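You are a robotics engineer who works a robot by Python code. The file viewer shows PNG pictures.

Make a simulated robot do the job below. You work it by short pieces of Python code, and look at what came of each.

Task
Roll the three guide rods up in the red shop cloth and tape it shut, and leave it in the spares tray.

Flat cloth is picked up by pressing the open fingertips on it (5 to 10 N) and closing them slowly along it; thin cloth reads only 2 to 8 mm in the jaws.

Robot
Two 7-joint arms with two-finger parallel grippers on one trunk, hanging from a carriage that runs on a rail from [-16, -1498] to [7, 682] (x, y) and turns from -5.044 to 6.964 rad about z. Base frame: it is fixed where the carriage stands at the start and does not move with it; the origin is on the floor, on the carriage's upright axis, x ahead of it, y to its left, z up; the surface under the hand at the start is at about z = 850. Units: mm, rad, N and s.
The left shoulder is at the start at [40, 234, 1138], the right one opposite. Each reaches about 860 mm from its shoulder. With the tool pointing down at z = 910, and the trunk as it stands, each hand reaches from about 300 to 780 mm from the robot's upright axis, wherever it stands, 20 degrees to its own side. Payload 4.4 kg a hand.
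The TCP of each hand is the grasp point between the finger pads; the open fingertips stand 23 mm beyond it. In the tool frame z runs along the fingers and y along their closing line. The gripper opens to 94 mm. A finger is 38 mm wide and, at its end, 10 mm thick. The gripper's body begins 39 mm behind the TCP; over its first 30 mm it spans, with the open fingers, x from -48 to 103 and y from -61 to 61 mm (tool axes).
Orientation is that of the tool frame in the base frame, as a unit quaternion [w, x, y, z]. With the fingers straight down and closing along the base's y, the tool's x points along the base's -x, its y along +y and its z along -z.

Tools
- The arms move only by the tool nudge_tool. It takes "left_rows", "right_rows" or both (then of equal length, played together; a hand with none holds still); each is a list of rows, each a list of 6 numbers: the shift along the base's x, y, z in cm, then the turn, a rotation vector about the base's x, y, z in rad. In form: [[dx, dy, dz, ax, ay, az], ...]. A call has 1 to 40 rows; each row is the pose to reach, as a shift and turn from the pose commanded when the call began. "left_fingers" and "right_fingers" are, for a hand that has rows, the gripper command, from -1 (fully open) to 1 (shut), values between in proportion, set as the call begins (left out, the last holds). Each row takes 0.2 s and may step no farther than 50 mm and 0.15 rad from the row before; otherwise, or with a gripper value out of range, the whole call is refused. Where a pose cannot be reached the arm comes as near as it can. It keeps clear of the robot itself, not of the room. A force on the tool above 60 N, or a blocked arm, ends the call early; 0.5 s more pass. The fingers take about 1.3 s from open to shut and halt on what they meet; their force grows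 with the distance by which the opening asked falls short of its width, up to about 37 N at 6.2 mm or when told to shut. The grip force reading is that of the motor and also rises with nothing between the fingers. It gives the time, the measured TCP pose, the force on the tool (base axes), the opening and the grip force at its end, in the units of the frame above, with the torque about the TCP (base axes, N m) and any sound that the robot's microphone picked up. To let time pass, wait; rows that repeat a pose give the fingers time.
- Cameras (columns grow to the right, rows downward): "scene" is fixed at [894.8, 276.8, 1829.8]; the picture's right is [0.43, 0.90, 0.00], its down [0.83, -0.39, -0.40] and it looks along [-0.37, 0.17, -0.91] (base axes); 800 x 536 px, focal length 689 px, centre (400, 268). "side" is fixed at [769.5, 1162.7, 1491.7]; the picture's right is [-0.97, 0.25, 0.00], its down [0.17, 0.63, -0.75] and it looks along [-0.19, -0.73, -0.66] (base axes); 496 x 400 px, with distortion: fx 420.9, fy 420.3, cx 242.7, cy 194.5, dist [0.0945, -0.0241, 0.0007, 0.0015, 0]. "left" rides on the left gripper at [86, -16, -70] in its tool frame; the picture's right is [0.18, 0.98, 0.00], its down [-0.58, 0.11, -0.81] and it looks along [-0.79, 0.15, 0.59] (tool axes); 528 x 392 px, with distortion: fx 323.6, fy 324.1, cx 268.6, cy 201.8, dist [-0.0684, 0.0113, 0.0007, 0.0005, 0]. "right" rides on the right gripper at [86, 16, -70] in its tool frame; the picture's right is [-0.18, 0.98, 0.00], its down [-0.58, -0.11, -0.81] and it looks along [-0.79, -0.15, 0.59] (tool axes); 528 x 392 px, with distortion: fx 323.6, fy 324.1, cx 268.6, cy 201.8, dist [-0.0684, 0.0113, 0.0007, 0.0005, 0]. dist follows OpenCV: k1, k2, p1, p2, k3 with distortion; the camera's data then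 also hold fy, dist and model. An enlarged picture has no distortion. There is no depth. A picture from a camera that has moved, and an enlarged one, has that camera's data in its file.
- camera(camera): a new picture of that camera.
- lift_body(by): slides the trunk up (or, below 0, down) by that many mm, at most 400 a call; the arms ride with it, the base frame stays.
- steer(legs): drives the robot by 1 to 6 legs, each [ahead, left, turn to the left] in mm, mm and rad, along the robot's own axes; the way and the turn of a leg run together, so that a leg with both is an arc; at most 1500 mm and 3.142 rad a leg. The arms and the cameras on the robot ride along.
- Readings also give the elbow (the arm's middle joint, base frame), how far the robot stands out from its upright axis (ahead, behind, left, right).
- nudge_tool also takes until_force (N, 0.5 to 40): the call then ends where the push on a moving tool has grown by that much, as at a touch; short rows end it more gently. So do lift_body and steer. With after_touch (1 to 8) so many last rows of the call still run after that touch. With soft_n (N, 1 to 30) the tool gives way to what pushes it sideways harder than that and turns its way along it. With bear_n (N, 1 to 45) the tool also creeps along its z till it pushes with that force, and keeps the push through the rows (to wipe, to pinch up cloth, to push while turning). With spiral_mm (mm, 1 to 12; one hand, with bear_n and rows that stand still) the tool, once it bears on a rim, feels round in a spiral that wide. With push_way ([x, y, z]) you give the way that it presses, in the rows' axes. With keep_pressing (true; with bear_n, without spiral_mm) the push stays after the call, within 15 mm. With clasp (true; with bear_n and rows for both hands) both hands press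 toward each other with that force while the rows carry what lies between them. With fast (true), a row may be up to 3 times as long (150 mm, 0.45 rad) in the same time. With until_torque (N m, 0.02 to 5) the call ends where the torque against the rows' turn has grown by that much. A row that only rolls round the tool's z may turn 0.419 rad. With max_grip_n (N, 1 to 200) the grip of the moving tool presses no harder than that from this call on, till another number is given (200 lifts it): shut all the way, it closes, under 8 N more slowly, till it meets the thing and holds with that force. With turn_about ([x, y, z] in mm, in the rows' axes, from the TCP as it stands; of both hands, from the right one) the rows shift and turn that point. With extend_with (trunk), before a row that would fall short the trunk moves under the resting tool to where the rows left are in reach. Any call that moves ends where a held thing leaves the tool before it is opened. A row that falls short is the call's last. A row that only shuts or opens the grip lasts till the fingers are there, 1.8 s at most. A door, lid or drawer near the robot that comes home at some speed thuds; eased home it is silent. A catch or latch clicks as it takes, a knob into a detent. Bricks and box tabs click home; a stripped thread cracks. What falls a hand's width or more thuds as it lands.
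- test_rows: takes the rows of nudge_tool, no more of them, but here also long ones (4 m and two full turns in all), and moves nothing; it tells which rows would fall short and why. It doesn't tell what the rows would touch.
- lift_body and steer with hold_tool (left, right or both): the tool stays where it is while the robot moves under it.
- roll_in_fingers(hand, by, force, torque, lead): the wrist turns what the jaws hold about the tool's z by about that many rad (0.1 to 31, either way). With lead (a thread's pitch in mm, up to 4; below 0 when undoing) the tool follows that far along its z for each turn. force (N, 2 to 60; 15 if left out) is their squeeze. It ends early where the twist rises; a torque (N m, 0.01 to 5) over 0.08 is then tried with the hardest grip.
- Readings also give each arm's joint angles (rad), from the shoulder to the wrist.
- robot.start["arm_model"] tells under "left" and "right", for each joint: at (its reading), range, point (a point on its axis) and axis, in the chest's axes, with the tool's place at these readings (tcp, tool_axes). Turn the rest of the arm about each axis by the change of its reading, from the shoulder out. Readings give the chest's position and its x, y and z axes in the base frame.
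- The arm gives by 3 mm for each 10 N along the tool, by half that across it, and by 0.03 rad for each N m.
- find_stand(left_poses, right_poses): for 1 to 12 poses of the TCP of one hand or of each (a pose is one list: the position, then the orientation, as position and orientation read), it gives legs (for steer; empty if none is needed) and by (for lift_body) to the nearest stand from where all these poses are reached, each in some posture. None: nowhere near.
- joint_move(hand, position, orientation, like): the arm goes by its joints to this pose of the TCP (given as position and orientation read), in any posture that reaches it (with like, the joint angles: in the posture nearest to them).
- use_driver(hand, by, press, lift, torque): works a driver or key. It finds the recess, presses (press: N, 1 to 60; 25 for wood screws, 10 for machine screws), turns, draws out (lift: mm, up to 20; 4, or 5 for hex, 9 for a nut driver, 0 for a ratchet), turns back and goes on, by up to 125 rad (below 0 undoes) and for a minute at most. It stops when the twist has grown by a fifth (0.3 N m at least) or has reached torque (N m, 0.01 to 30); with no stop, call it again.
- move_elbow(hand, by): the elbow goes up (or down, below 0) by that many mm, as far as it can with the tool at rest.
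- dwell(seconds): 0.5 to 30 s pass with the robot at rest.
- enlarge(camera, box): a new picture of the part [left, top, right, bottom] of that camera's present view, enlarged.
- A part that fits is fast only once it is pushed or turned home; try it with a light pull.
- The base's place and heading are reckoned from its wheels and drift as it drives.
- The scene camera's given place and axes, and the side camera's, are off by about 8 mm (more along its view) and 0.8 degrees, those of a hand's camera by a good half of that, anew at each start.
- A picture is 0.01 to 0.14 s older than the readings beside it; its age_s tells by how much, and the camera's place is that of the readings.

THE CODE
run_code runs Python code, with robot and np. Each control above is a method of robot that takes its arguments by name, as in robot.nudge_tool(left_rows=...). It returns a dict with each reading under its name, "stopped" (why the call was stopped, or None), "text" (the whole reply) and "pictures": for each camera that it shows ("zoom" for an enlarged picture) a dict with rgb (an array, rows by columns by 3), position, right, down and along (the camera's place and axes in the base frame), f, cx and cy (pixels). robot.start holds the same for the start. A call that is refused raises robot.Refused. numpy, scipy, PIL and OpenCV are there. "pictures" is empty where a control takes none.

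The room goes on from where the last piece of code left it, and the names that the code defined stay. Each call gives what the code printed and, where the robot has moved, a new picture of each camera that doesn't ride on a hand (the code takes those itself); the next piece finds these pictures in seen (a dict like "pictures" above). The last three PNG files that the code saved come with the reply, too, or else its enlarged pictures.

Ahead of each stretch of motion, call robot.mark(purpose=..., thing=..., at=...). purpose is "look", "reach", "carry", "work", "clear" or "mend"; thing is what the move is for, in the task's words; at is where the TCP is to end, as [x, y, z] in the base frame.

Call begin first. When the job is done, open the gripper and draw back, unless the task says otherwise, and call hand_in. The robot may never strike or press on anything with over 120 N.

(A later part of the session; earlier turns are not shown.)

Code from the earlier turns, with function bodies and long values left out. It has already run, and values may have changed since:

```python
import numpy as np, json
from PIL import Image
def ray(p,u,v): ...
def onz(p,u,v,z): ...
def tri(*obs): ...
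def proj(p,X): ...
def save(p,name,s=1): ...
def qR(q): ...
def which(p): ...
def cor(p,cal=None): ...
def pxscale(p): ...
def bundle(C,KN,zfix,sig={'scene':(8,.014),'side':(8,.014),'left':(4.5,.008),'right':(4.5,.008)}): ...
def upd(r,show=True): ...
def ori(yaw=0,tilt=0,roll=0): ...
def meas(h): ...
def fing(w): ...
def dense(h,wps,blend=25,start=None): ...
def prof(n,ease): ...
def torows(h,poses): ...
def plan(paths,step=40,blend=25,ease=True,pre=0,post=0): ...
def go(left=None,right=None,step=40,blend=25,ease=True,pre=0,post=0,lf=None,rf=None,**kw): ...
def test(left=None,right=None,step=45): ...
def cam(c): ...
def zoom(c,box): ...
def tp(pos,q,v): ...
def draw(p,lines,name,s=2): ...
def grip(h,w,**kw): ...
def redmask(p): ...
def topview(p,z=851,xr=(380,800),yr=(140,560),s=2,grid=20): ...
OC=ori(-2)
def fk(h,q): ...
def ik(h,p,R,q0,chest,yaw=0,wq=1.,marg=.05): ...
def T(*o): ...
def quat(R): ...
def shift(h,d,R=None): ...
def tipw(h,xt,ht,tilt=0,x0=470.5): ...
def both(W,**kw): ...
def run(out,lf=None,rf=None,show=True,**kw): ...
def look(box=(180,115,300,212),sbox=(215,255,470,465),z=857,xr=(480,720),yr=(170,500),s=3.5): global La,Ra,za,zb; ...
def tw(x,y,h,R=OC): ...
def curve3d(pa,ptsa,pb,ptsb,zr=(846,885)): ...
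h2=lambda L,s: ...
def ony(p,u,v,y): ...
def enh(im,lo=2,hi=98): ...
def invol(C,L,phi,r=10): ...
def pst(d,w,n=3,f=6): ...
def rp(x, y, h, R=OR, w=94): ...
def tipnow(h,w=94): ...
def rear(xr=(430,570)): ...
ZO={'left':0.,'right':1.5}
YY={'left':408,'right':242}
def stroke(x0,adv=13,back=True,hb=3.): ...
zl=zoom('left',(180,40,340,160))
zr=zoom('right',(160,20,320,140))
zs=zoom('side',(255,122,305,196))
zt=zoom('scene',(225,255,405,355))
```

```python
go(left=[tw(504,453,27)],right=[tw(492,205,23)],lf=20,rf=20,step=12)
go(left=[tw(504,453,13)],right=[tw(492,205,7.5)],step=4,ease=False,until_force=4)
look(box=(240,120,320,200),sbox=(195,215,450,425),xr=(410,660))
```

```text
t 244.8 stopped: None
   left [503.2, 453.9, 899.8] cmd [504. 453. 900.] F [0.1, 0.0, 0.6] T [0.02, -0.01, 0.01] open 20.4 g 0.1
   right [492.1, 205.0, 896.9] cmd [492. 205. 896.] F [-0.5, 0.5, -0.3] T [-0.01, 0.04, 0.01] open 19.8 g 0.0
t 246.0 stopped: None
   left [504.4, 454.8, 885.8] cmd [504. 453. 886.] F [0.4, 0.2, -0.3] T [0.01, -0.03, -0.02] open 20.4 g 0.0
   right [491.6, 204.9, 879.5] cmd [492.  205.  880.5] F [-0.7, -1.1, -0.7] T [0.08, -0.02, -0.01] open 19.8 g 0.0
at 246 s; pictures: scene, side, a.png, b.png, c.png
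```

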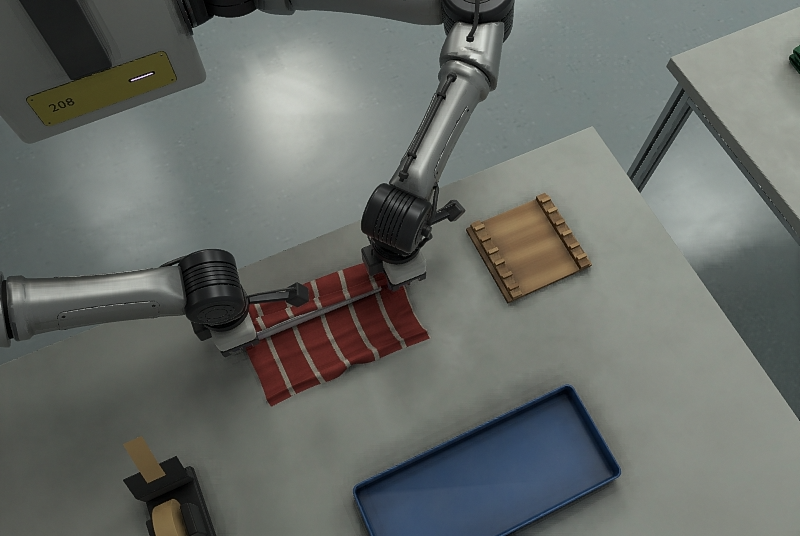

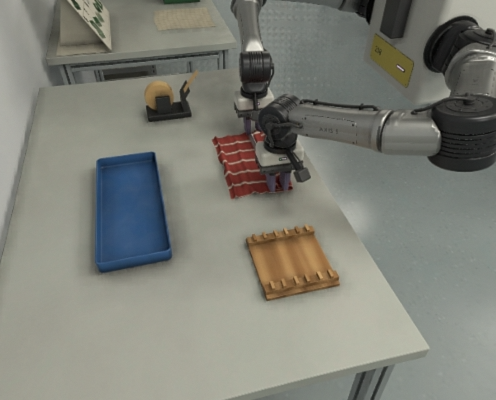

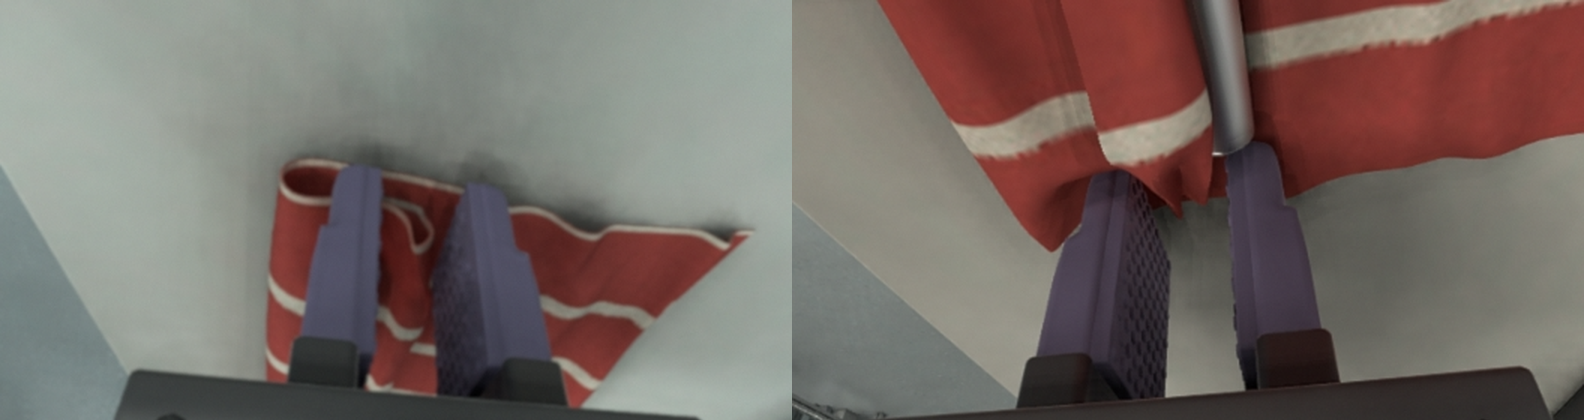

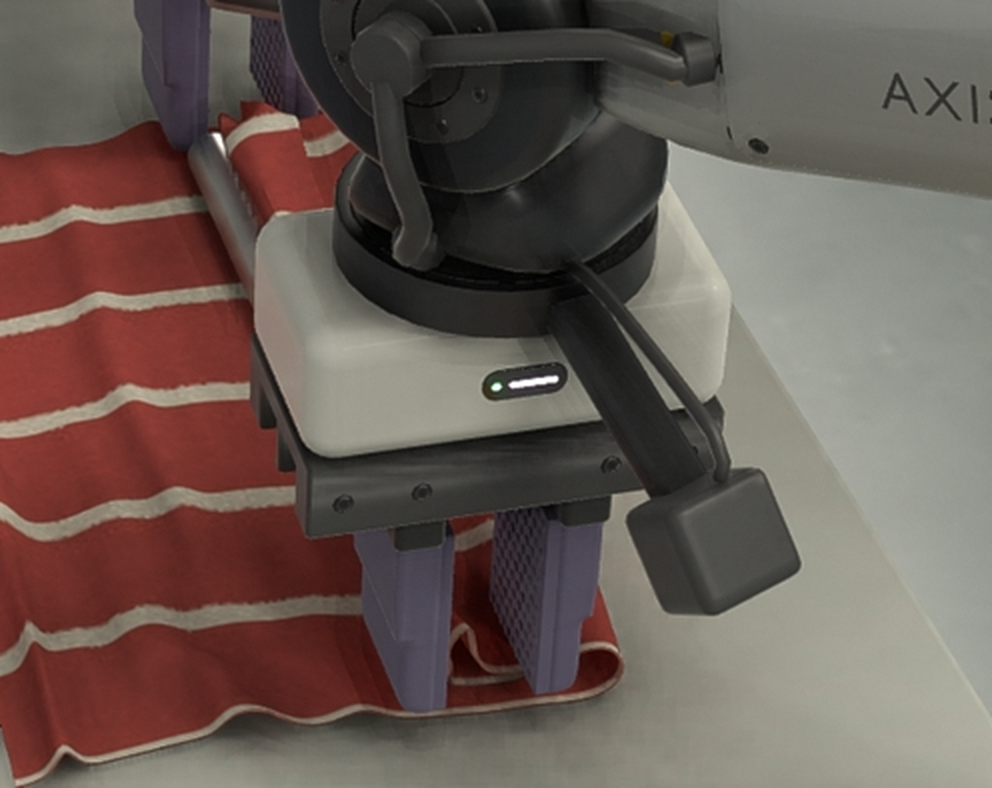

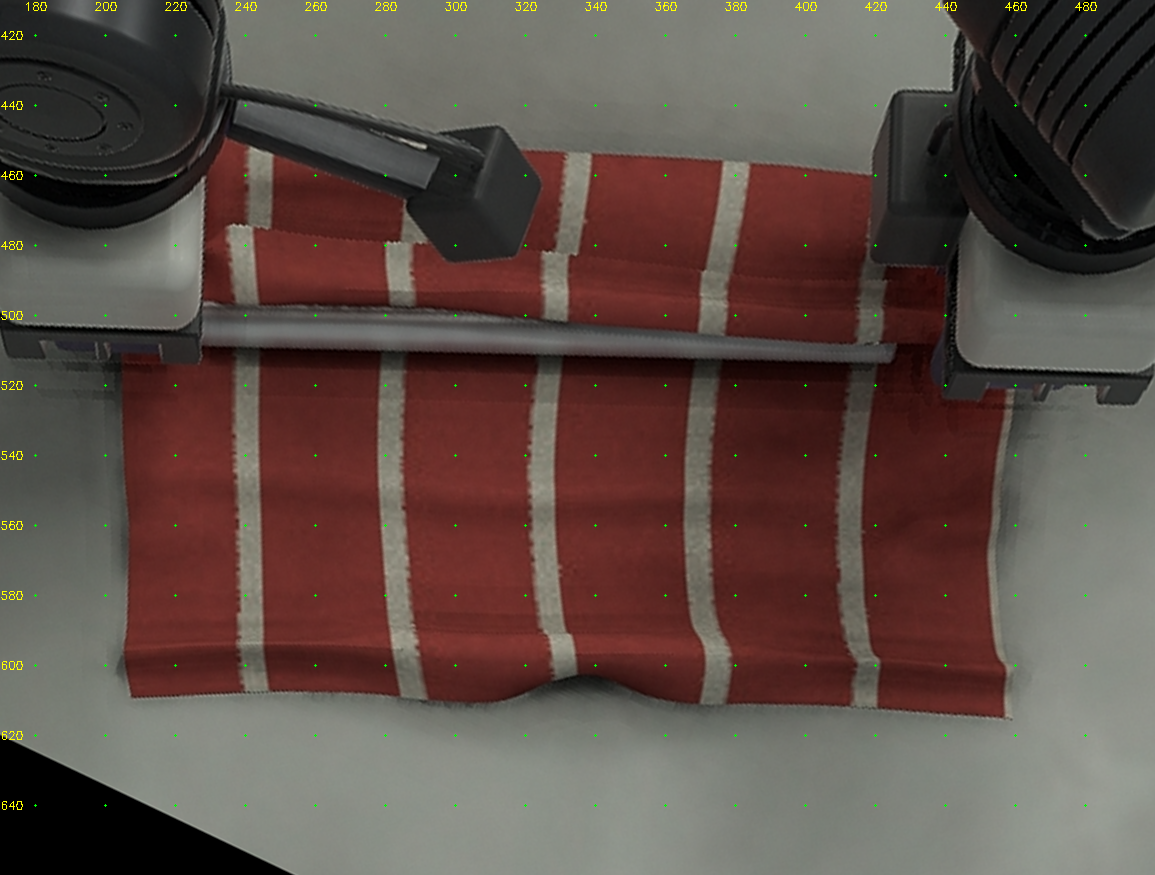

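```python
run({'left':[tw(506,453,13),tw(508,453,13),tw(508,453,13)],'right':[tw(492.5,205,7.5),tw(493,205,7.5),tw(493,205,7.5)]},lf=0,rf=0)
go(left=[tw(511,454,20),tw(520,455,20),tw(527,455,14)],right=[tw(497,204,22),tw(515,204,22),tw(526,204,14)],step=6.5,blend=7)
look(box=(240,120,320,200),sbox=(195,215,450,425),xr=(410,660))
```

```text
t 246.8 stopped: None
   left [508.0, 454.8, 887.0] cmd [508. 453. 886.] F [-0.7, 0.5, 0.1] T [-0.02, -0.02, -0.04] open 1.7 g 37.0
   right [493.4, 205.0, 880.5] cmd [493.  205.  880.5] F [0.3, 0.8, 0.5] T [-0.01, 0.0, -0.01] open 2.1 g 36.2
t 249.1 stopped: None
   left [527.0, 458.5, 886.3] cmd [527. 455. 887.] F [-0.7, -0.8, -0.5] T [-0.01, 0.04, 0.01] open 1.7 g 37.0
   right [525.9, 203.4, 886.3] cmd [526. 204. 887.] F [-0.1, 0.2, 1.6] T [0.03, -0.01, -0.01] open 2.1 g 37.2
at 249 s; pictures: scene, side, a.png, b.png, c.png
```

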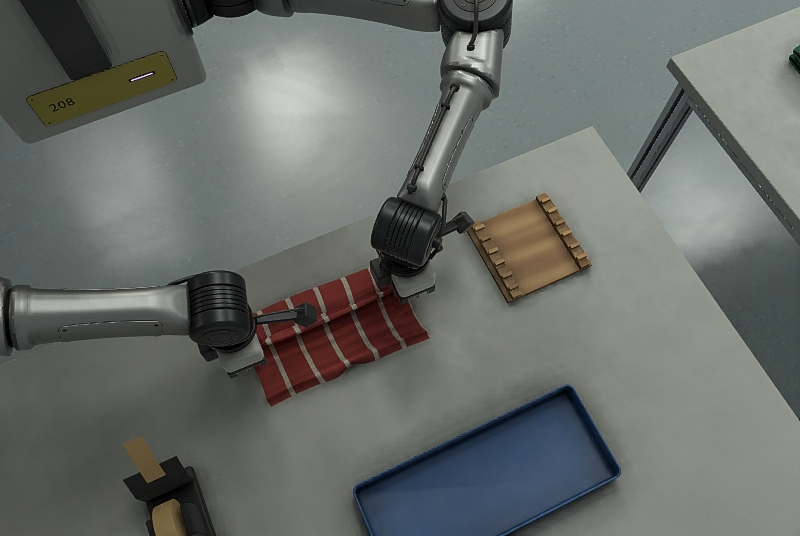

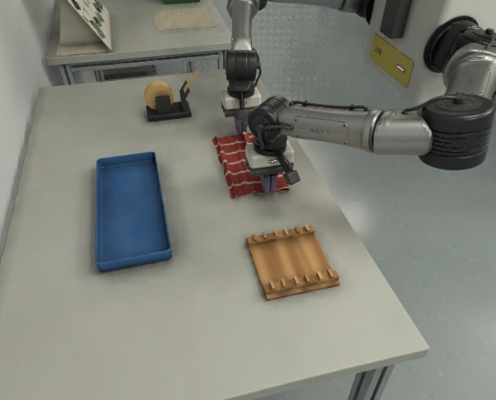

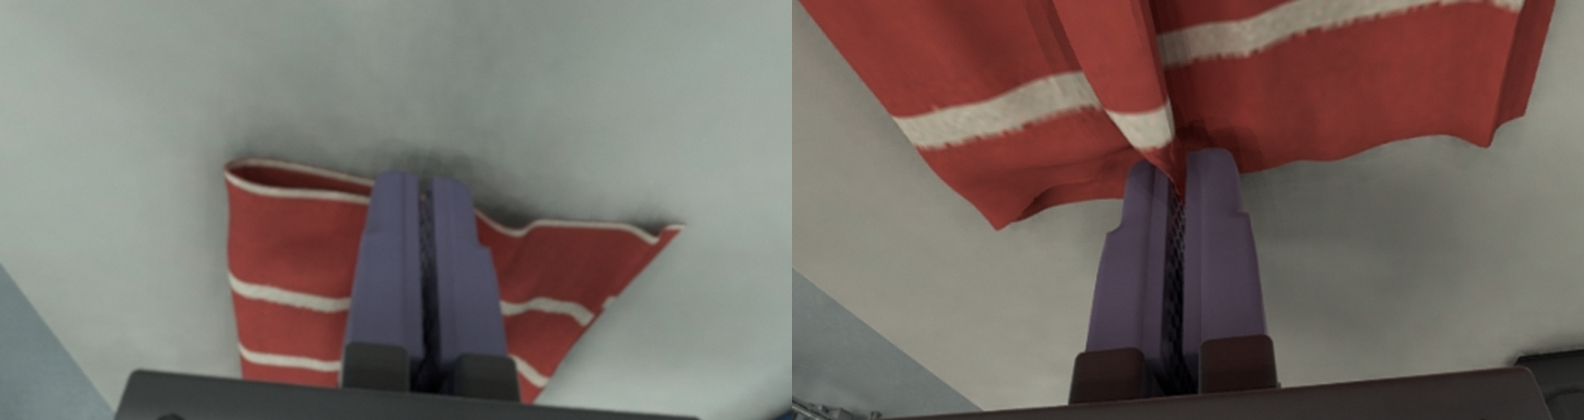

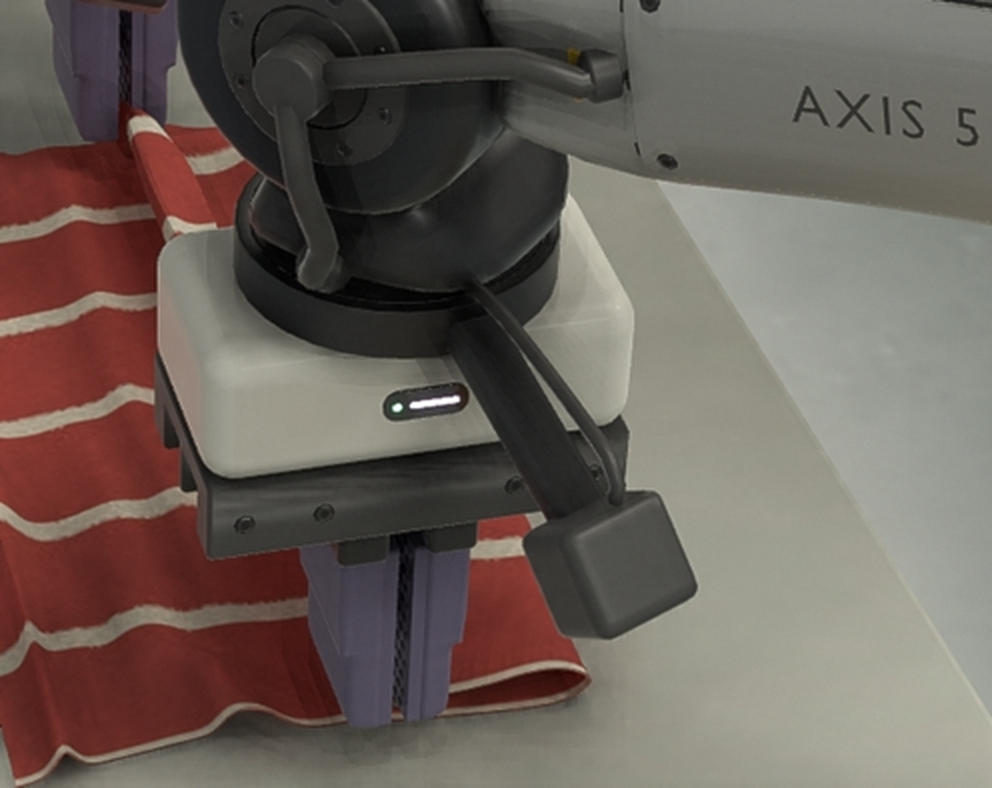

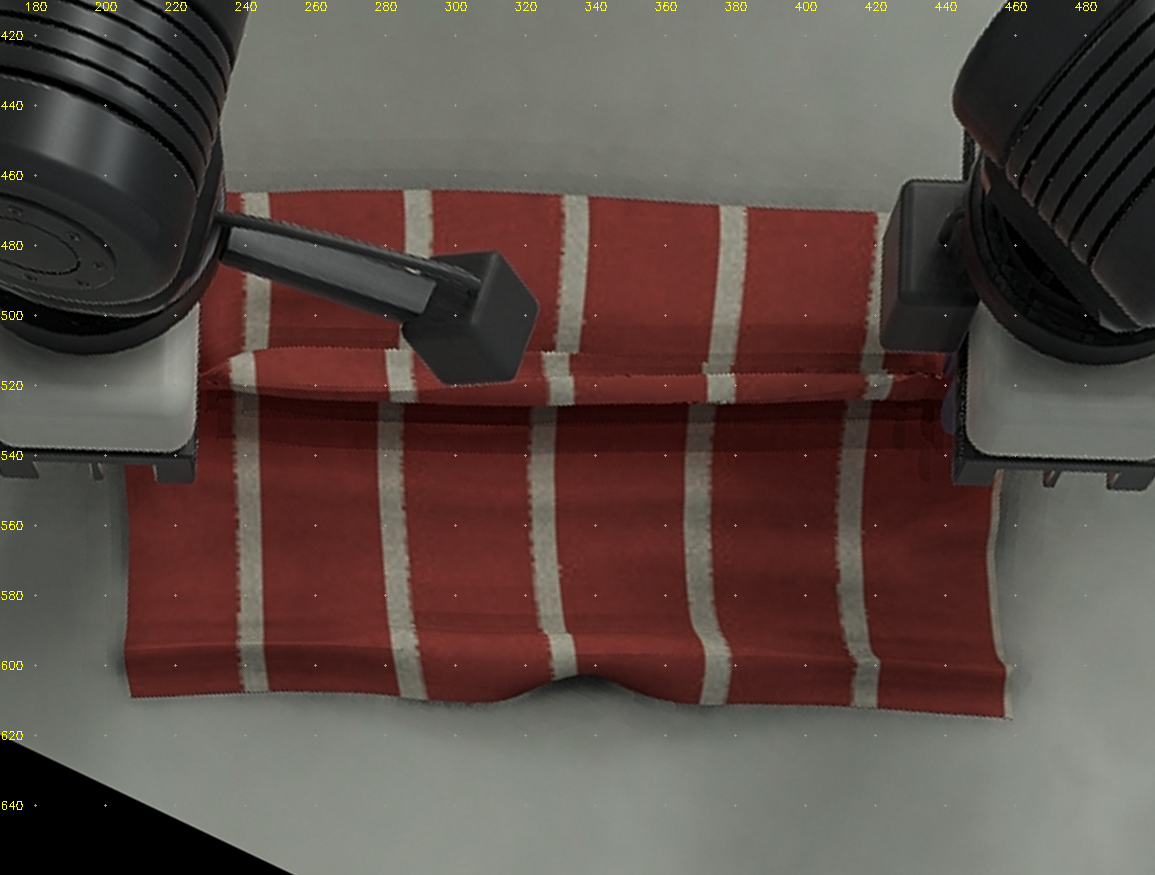

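```python
go(left=[tw(526,453,9),tw(522,452,5.5)],right=[tw(525,205,9),tw(520,205,5)],step=3.5,blend=4)
robot.mark(purpose='reach',thing='rear of the bundle, to roll it',at=[505,408,884])
go(left=[tw(523,452,10),tw(523,452,33)],right=[tw(521,205,10),tw(521,206,33)],lf=11,rf=11,pre=1,step=14,blend=4)
go(left=[rp(464,408,24)],right=[rp(458,242,25)],lf=94,rf=94,step=12)
look(box=(225,115,325,200),sbox=(195,215,450,425),xr=(410,660));rear()
```

```text
t 252.0 stopped: None
   left [524.2, 453.9, 879.8] cmd [522.  452.  878.5] F [0.5, 0.1, 1.8] T [-0.02, -0.01, 0.0] open 1.7 g 37.1
   right [519.5, 206.0, 877.0] cmd [520. 205. 878.] F [-0.1, -1.7, -1.1] T [0.03, -0.02, -0.01] open 2.1 g 36.8
t 253.9 stopped: None
   left [523.6, 452.9, 906.0] cmd [523. 452. 906.] F [0.0, 0.0, -0.3] T [0.0, -0.01, -0.02] open 10.7 g 0.0
   right [522.0, 206.5, 905.9] cmd [521. 206. 906.] F [0.0, -1.1, 0.1] T [0.0, 0.01, 0.02] open 11.0 g 0.0
t 255.5 stopped: None
   left [507.3, 408.4, 903.3] cmd [507.3 406.5 903.3] F [-0.6, -0.4, 0.2] T [-0.03, 0.05, 0.0] open 93.9 g 0.0
   right [501.6, 240.5, 902.7] cmd [501.3 240.5 904.3] F [0.8, 1.0, 0.4] T [0.01, -0.01, -0.01] open 93.3 g 0.0
at 255 s; pictures: scene, side, b.png, c.png, a.png
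```

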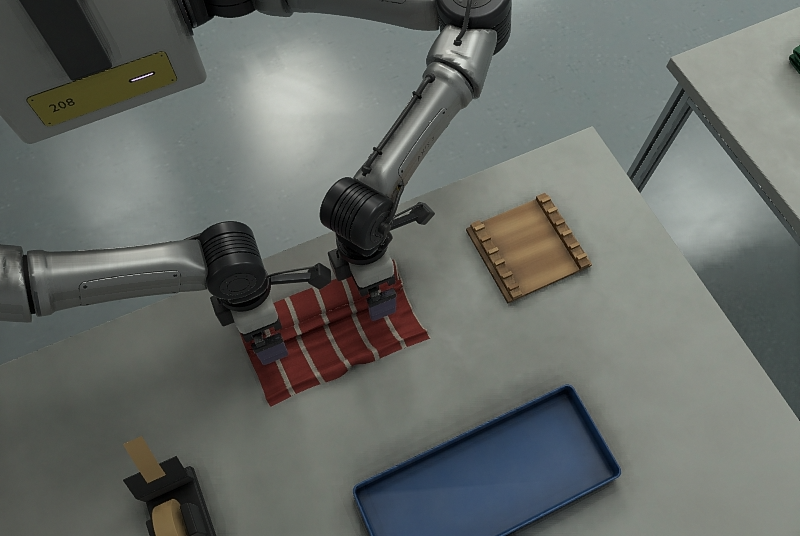

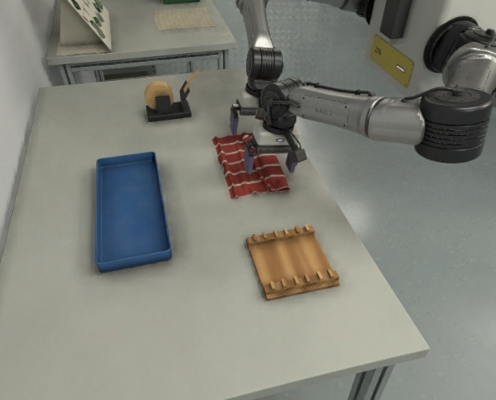

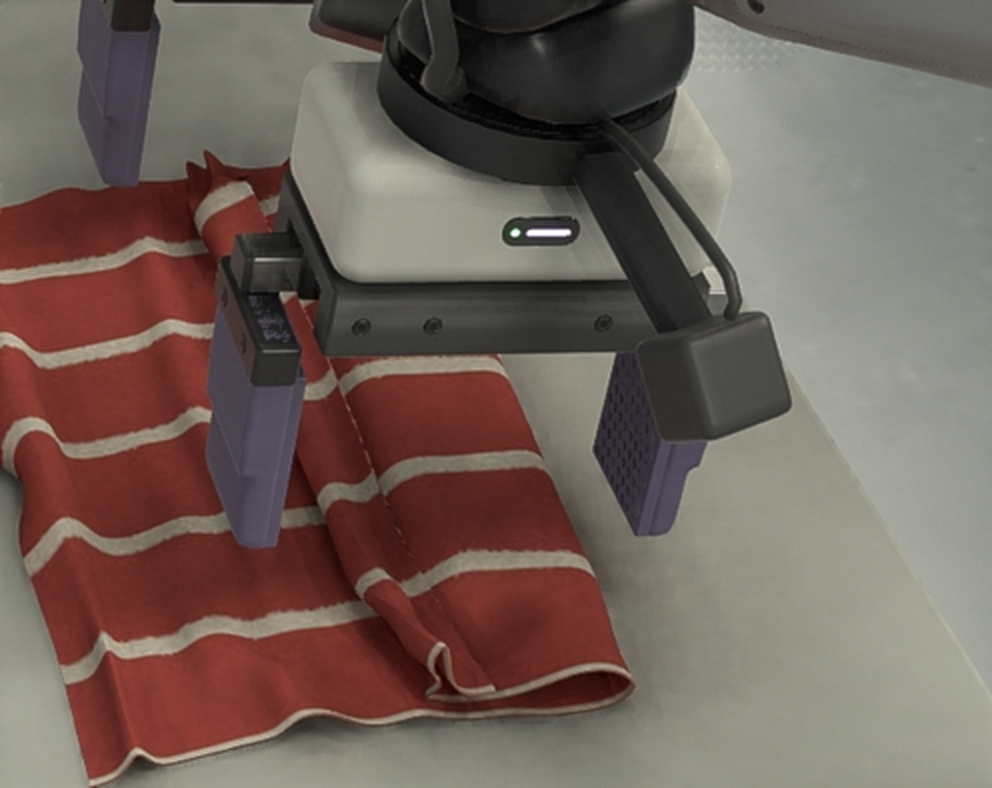

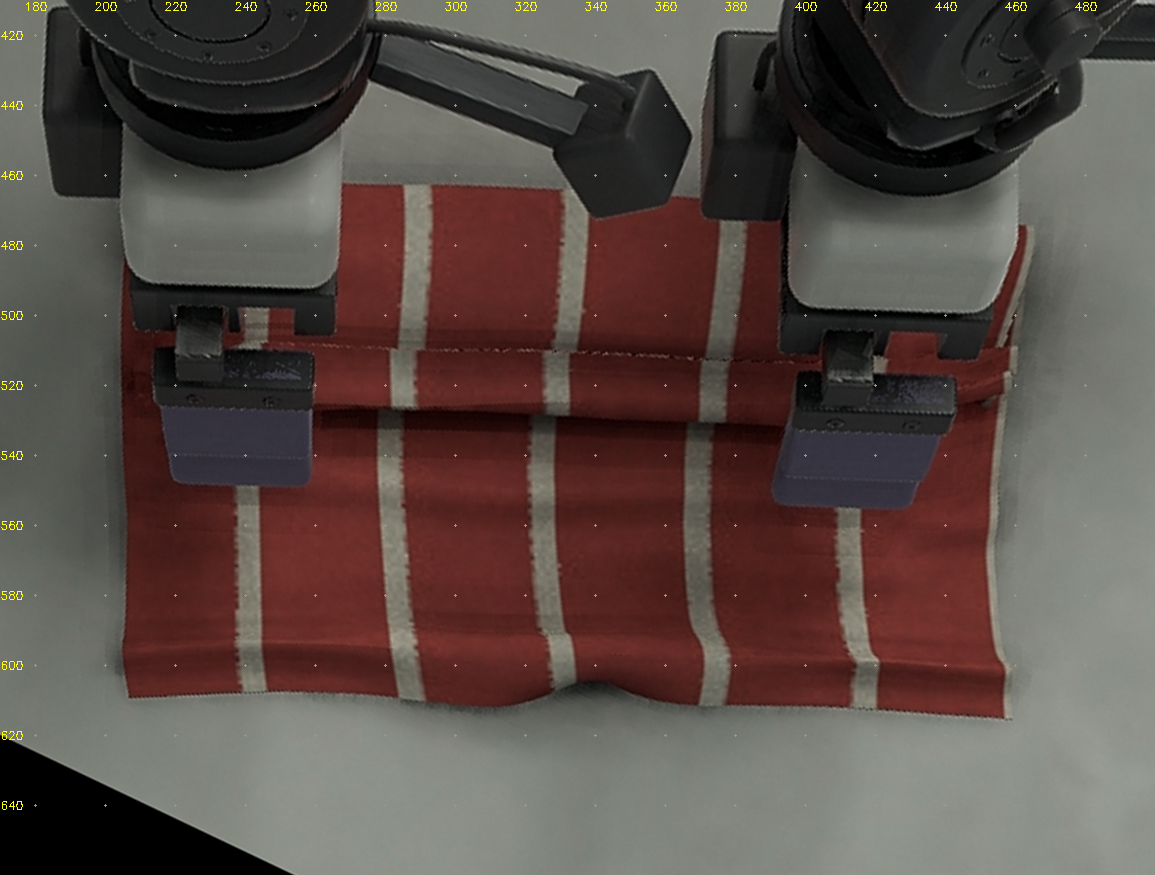

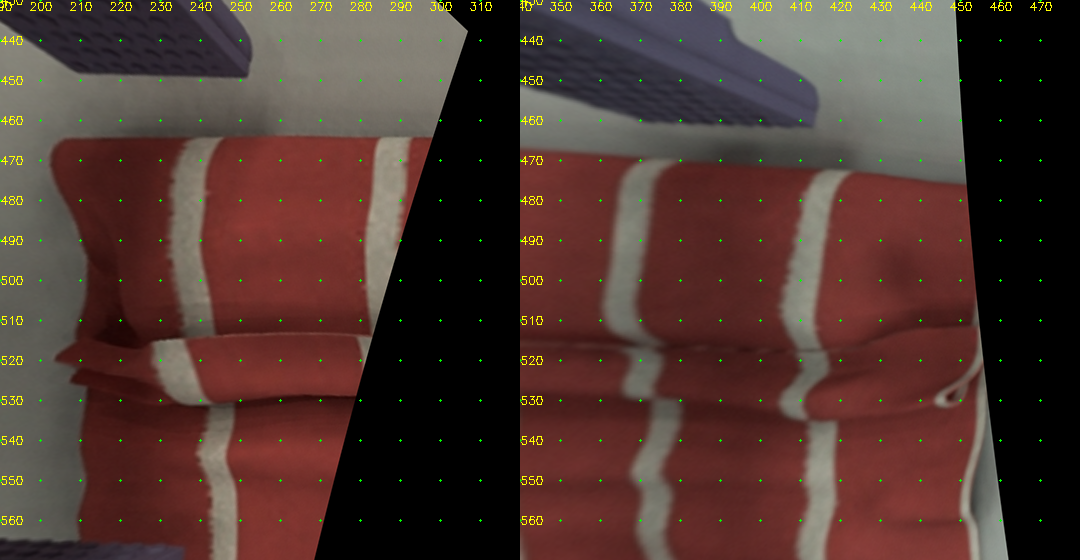

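```python
go(left=[rp(466,408,10)],right=[rp(460,242,11.5)],step=9)
go(left=[rp(468,408,3)],right=[rp(461.5,242,4.3)],step=2.6,ease=False,until_force=4)
robot.mark(purpose='work',thing='bundle of rods, rolled up in the red shop cloth',at=[530,408,894])
x0={'left':471.5,'right':464.5}
def seg(x0,pts): 
    r=run({h:[rp(x0[h]+dx,YY[h],z+ZO[h]) for dx,z in pts] for h in x0});print(tipnow('left'),tipnow('right'))
seg(x0,[(-1.5,3),(0.5,3.2),(2.7,5),(5,7),(7.5,9.3)])
look(box=(225,115,325,200),sbox=(195,215,450,425),xr=(410,660));rear()
```

```text
t 256.3 stopped: None
   left [510.0, 409.0, 890.2] cmd [509.3 406.5 889.3] F [-0.2, 0.6, -0.8] T [0.0, -0.03, -0.01] open 93.9 g 0.2
   right [502.6, 240.6, 889.5] cmd [503.3 240.5 890.8] F [0.2, 0.2, 0.7] T [-0.02, 0.02, -0.02] open 93.3 g 0.1
t 257.3 stopped: None
   left [511.6, 407.4, 883.3] cmd [511.3 406.5 882.3] F [1.1, 0.4, 0.3] T [0.02, 0.01, -0.04] open 93.9 g 0.1
   right [504.7, 240.7, 883.1] cmd [504.8 240.5 883.6] F [-0.1, -0.3, -1.1] T [-0.02, -0.01, 0.01] open 93.3 g 0.1
t 258.6 stopped: None
   left [523.3, 407.8, 889.3] cmd [522.3 406.5 888.6] F [0.6, 0.4, -0.3] T [-0.02, 0.01, -0.03] open 94.0 g 0.1
   right [514.9, 239.0, 889.9] cmd [515.3 240.5 890.1] F [-0.5, 0.1, 0.7] T [0.02, -0.01, -0.03] open 93.4 g 0.0
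[479.8 409.2  10.2] [471.5 240.7  10.7]
at 259 s; pictures: scene, side, b.png, c.png, a.png
```

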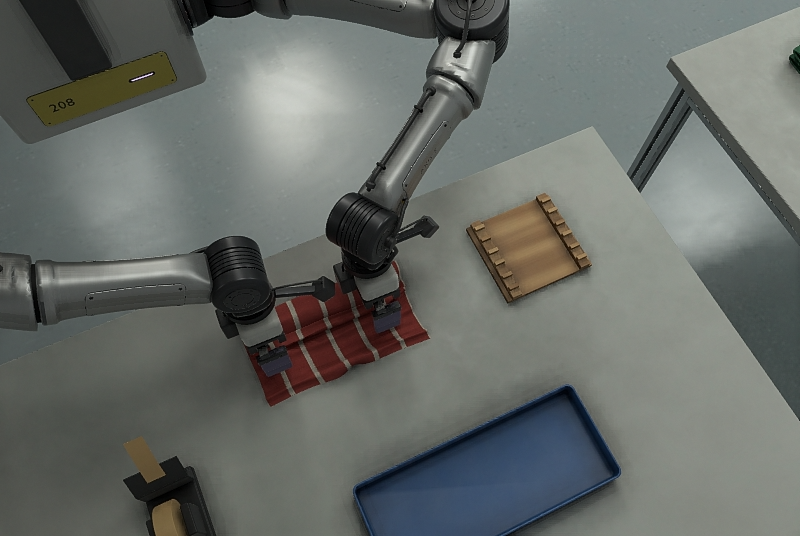

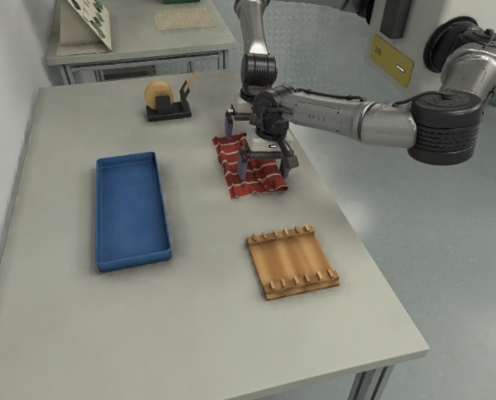

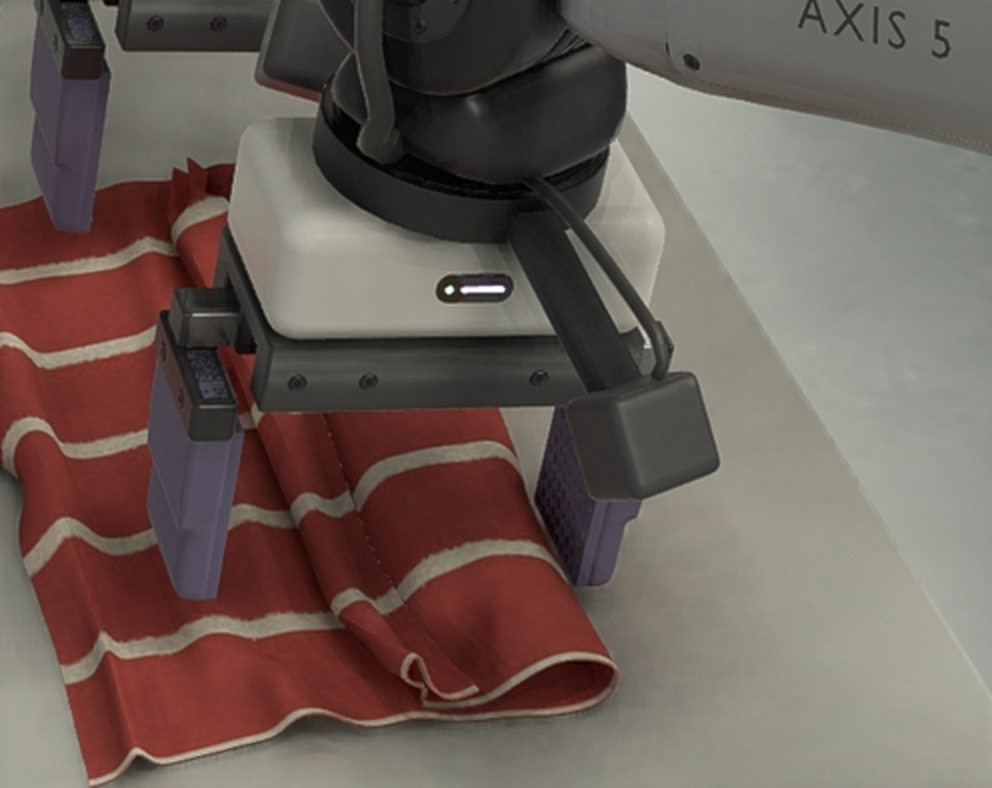

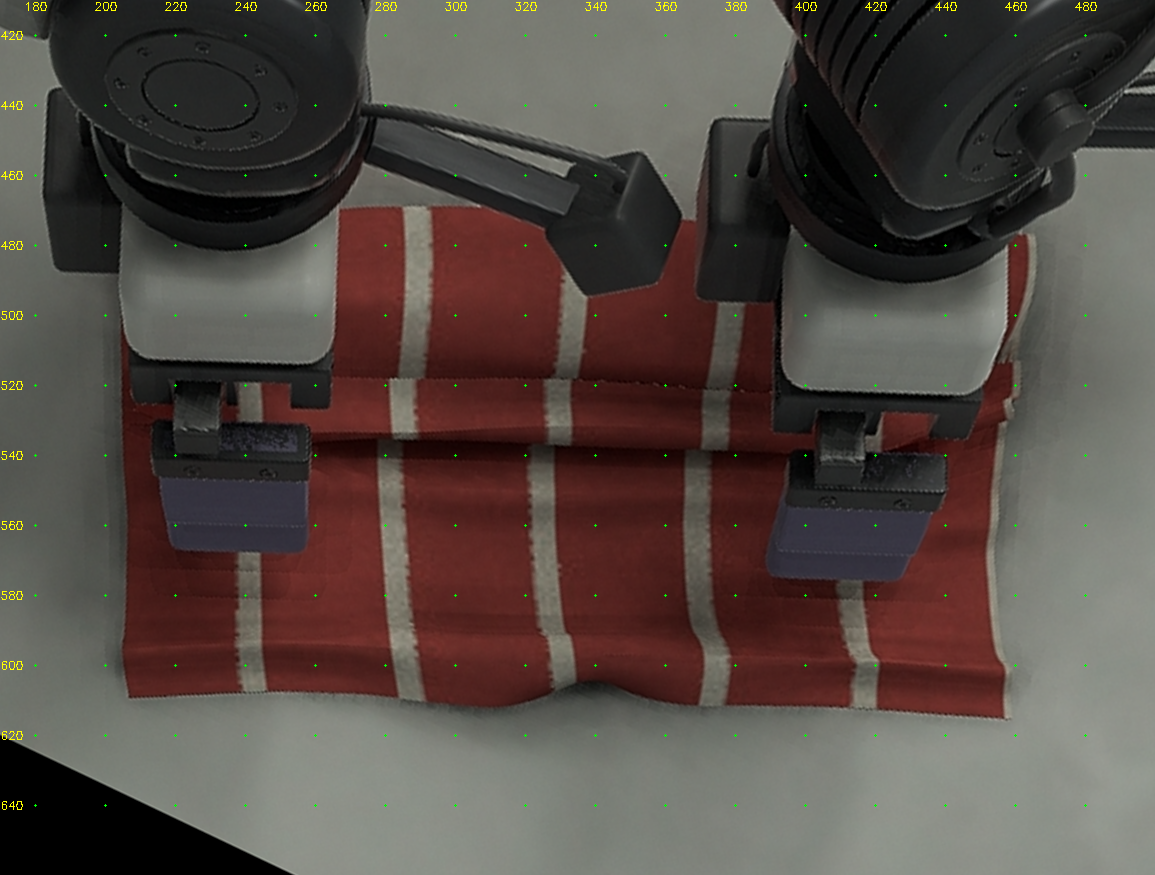

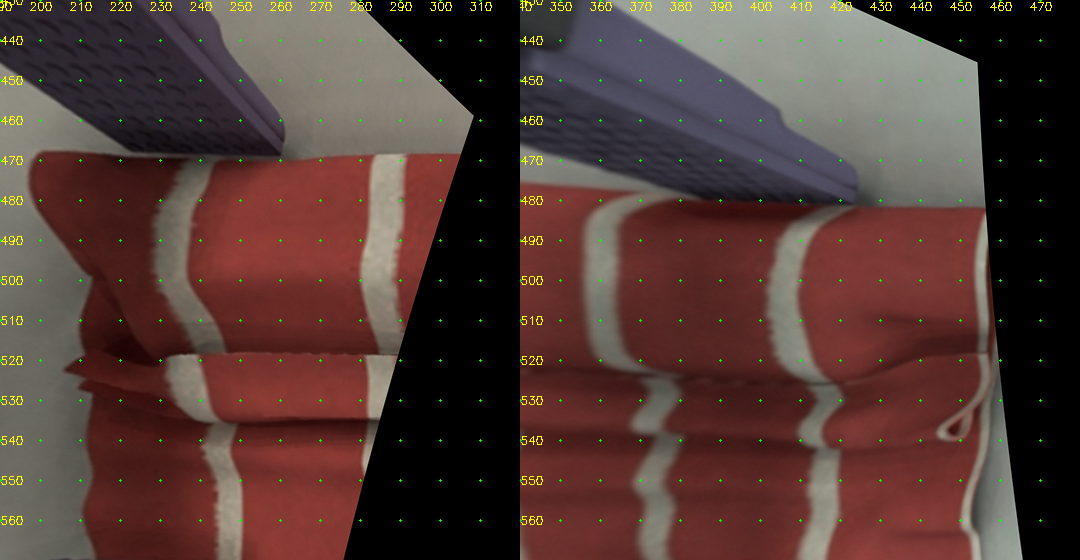

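```python
look()
print(meas('left'),meas('right'))
print(tipnow('left',94),tipnow('right',94))
```

```text
(array([523.3, 407.8, 889.3]), Rotation.from_matrix(array([[ 0.03573935,  0.99035287,  0.1338801 ],
                            [ 0.99935019, -0.03478963, -0.00942719],
                            [-0.00467861,  0.13413003, -0.9909527 ]]))) (array([514.9, 239. , 889.9]), Rotation.from_matrix(array([[ 0.03496715,  0.98997083,  0.13687603],
                            [ 0.99936631, -0.03554887,  0.00180713],
                            [ 0.00665479,  0.1367261 , -0.99058654]])))
[479.8 409.2  10.2] [471.5 240.7  10.7]
at 259 s; pictures: a.png, b.png, c.png
```

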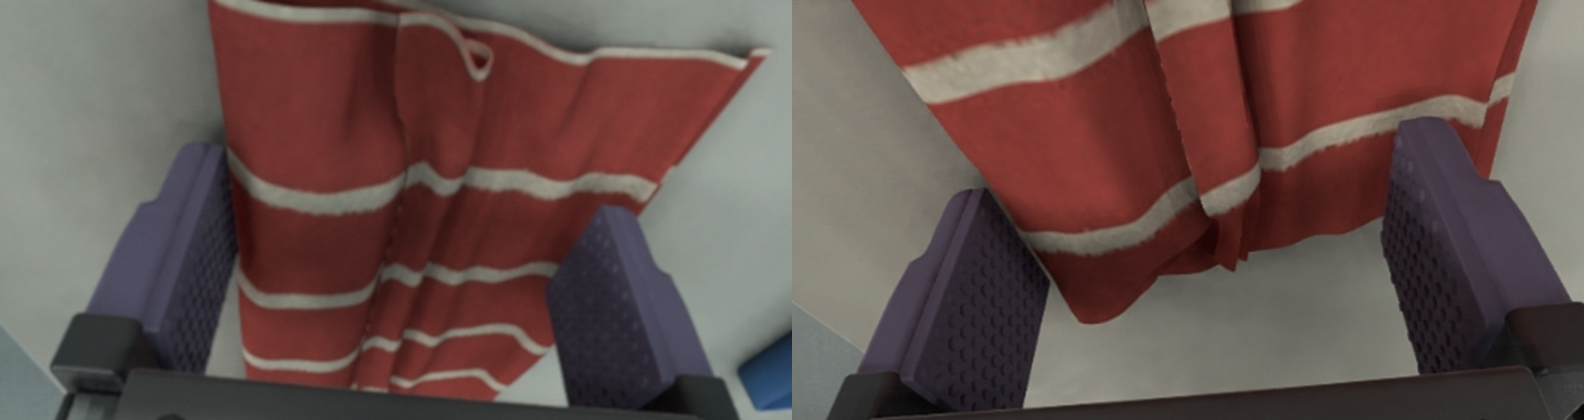

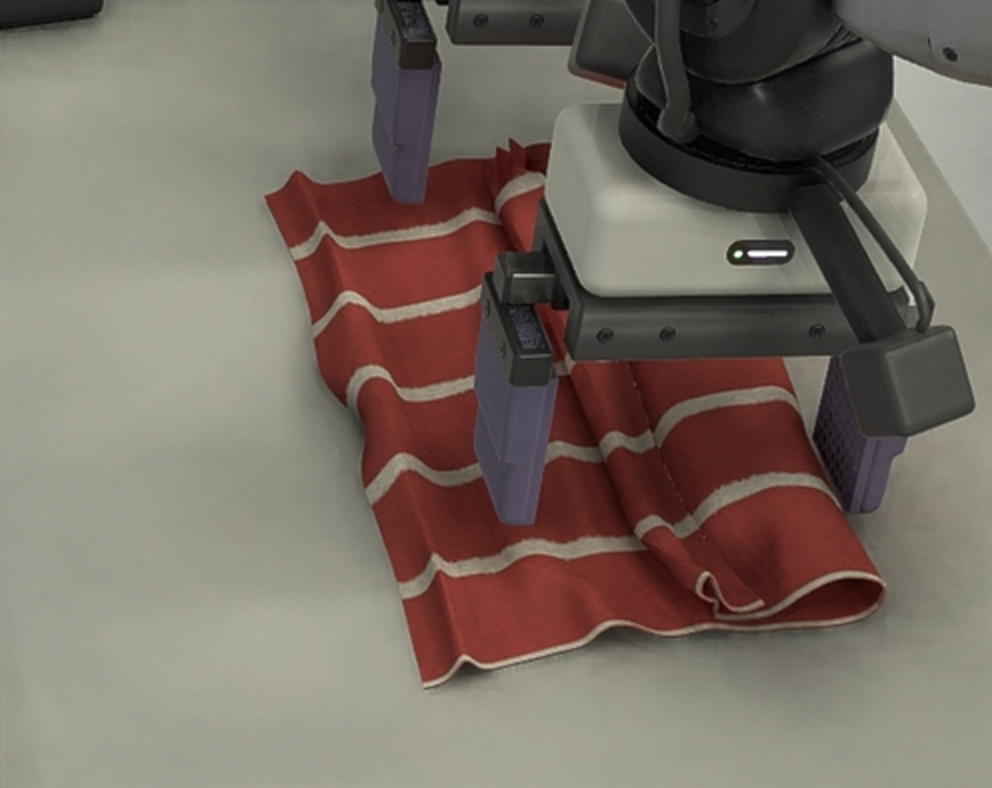

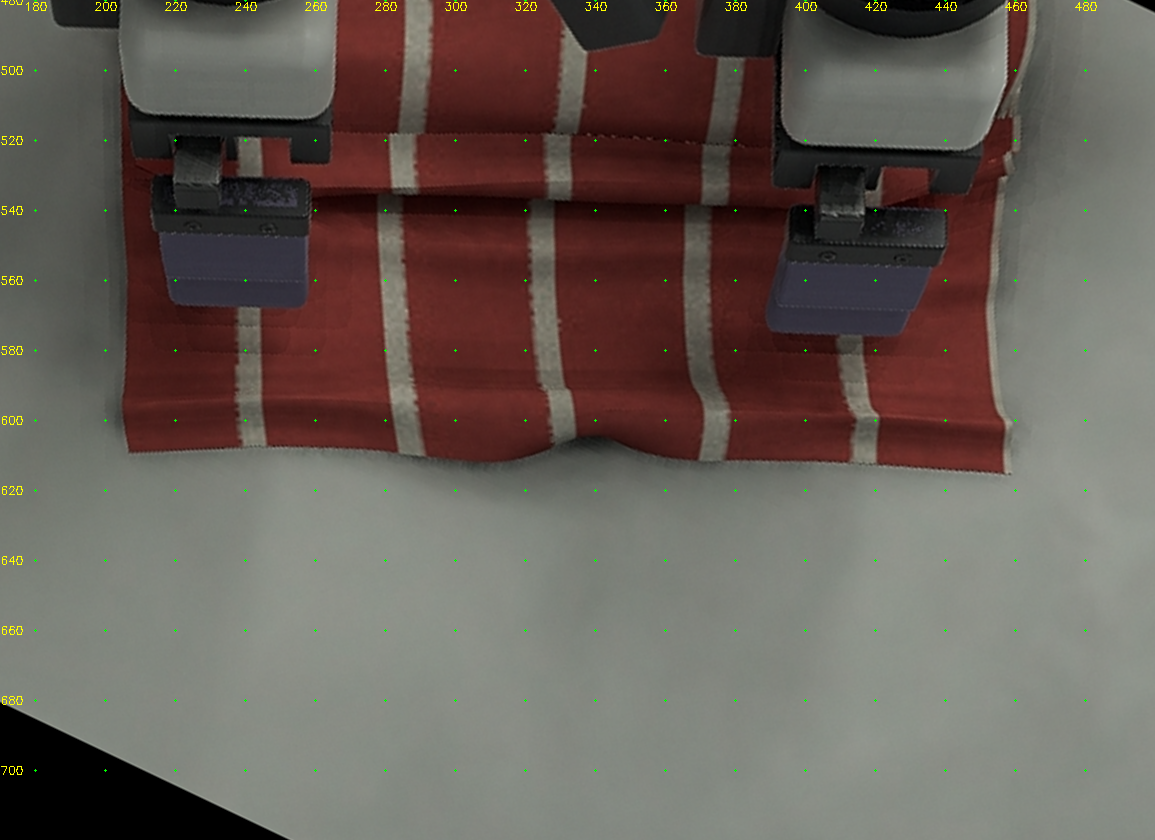

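```python
def fp(x,y,h,R=OC,w=94):
    return (np.array([x,y,850+h])-R.apply([0,w/2,23]),R)
def ftip(h,w=94):
    p,R=meas(h);q=p+R.apply([0,w/2,23]);return (q-[0,0,850]).round(1)
xs={'left':0,'right':-6}
W={h:[fp(550+xs[h],YY[h]-2,4.2+ZO[h]),fp(519+xs[h],YY[h]-1,4.2+ZO[h])] for h in YY}
robot.mark(purpose='work',thing='red shop cloth: push the inner hem snug against the rods',at=[float(v) for v in W['left'][-1][0]])
r=go(left=W['left'],right=W['right'],step=5,blend=6,until_force=5)
print(ftip('left'),ftip('right'))
look(box=(225,115,325,200),sbox=(195,215,450,425),xr=(410,660))
```

```text
t 262.8 stopped: None
   left [472.1, 410.0, 877.0] cmd [472.  408.6 877.2] F [0.3, 0.8, 0.0] T [-0.02, -0.01, 0.03] open 93.9 g 0.1
   right [464.9, 243.5, 877.2] cmd [466.  242.6 878.7] F [0.8, 0.0, -0.6] T [0.01, 0.0, 0.03] open 93.4 g 0.0
[519.  408.2   3.9] [512.  241.8   4.5]
at 263 s; pictures: scene, side, a.png, b.png, c.png
```

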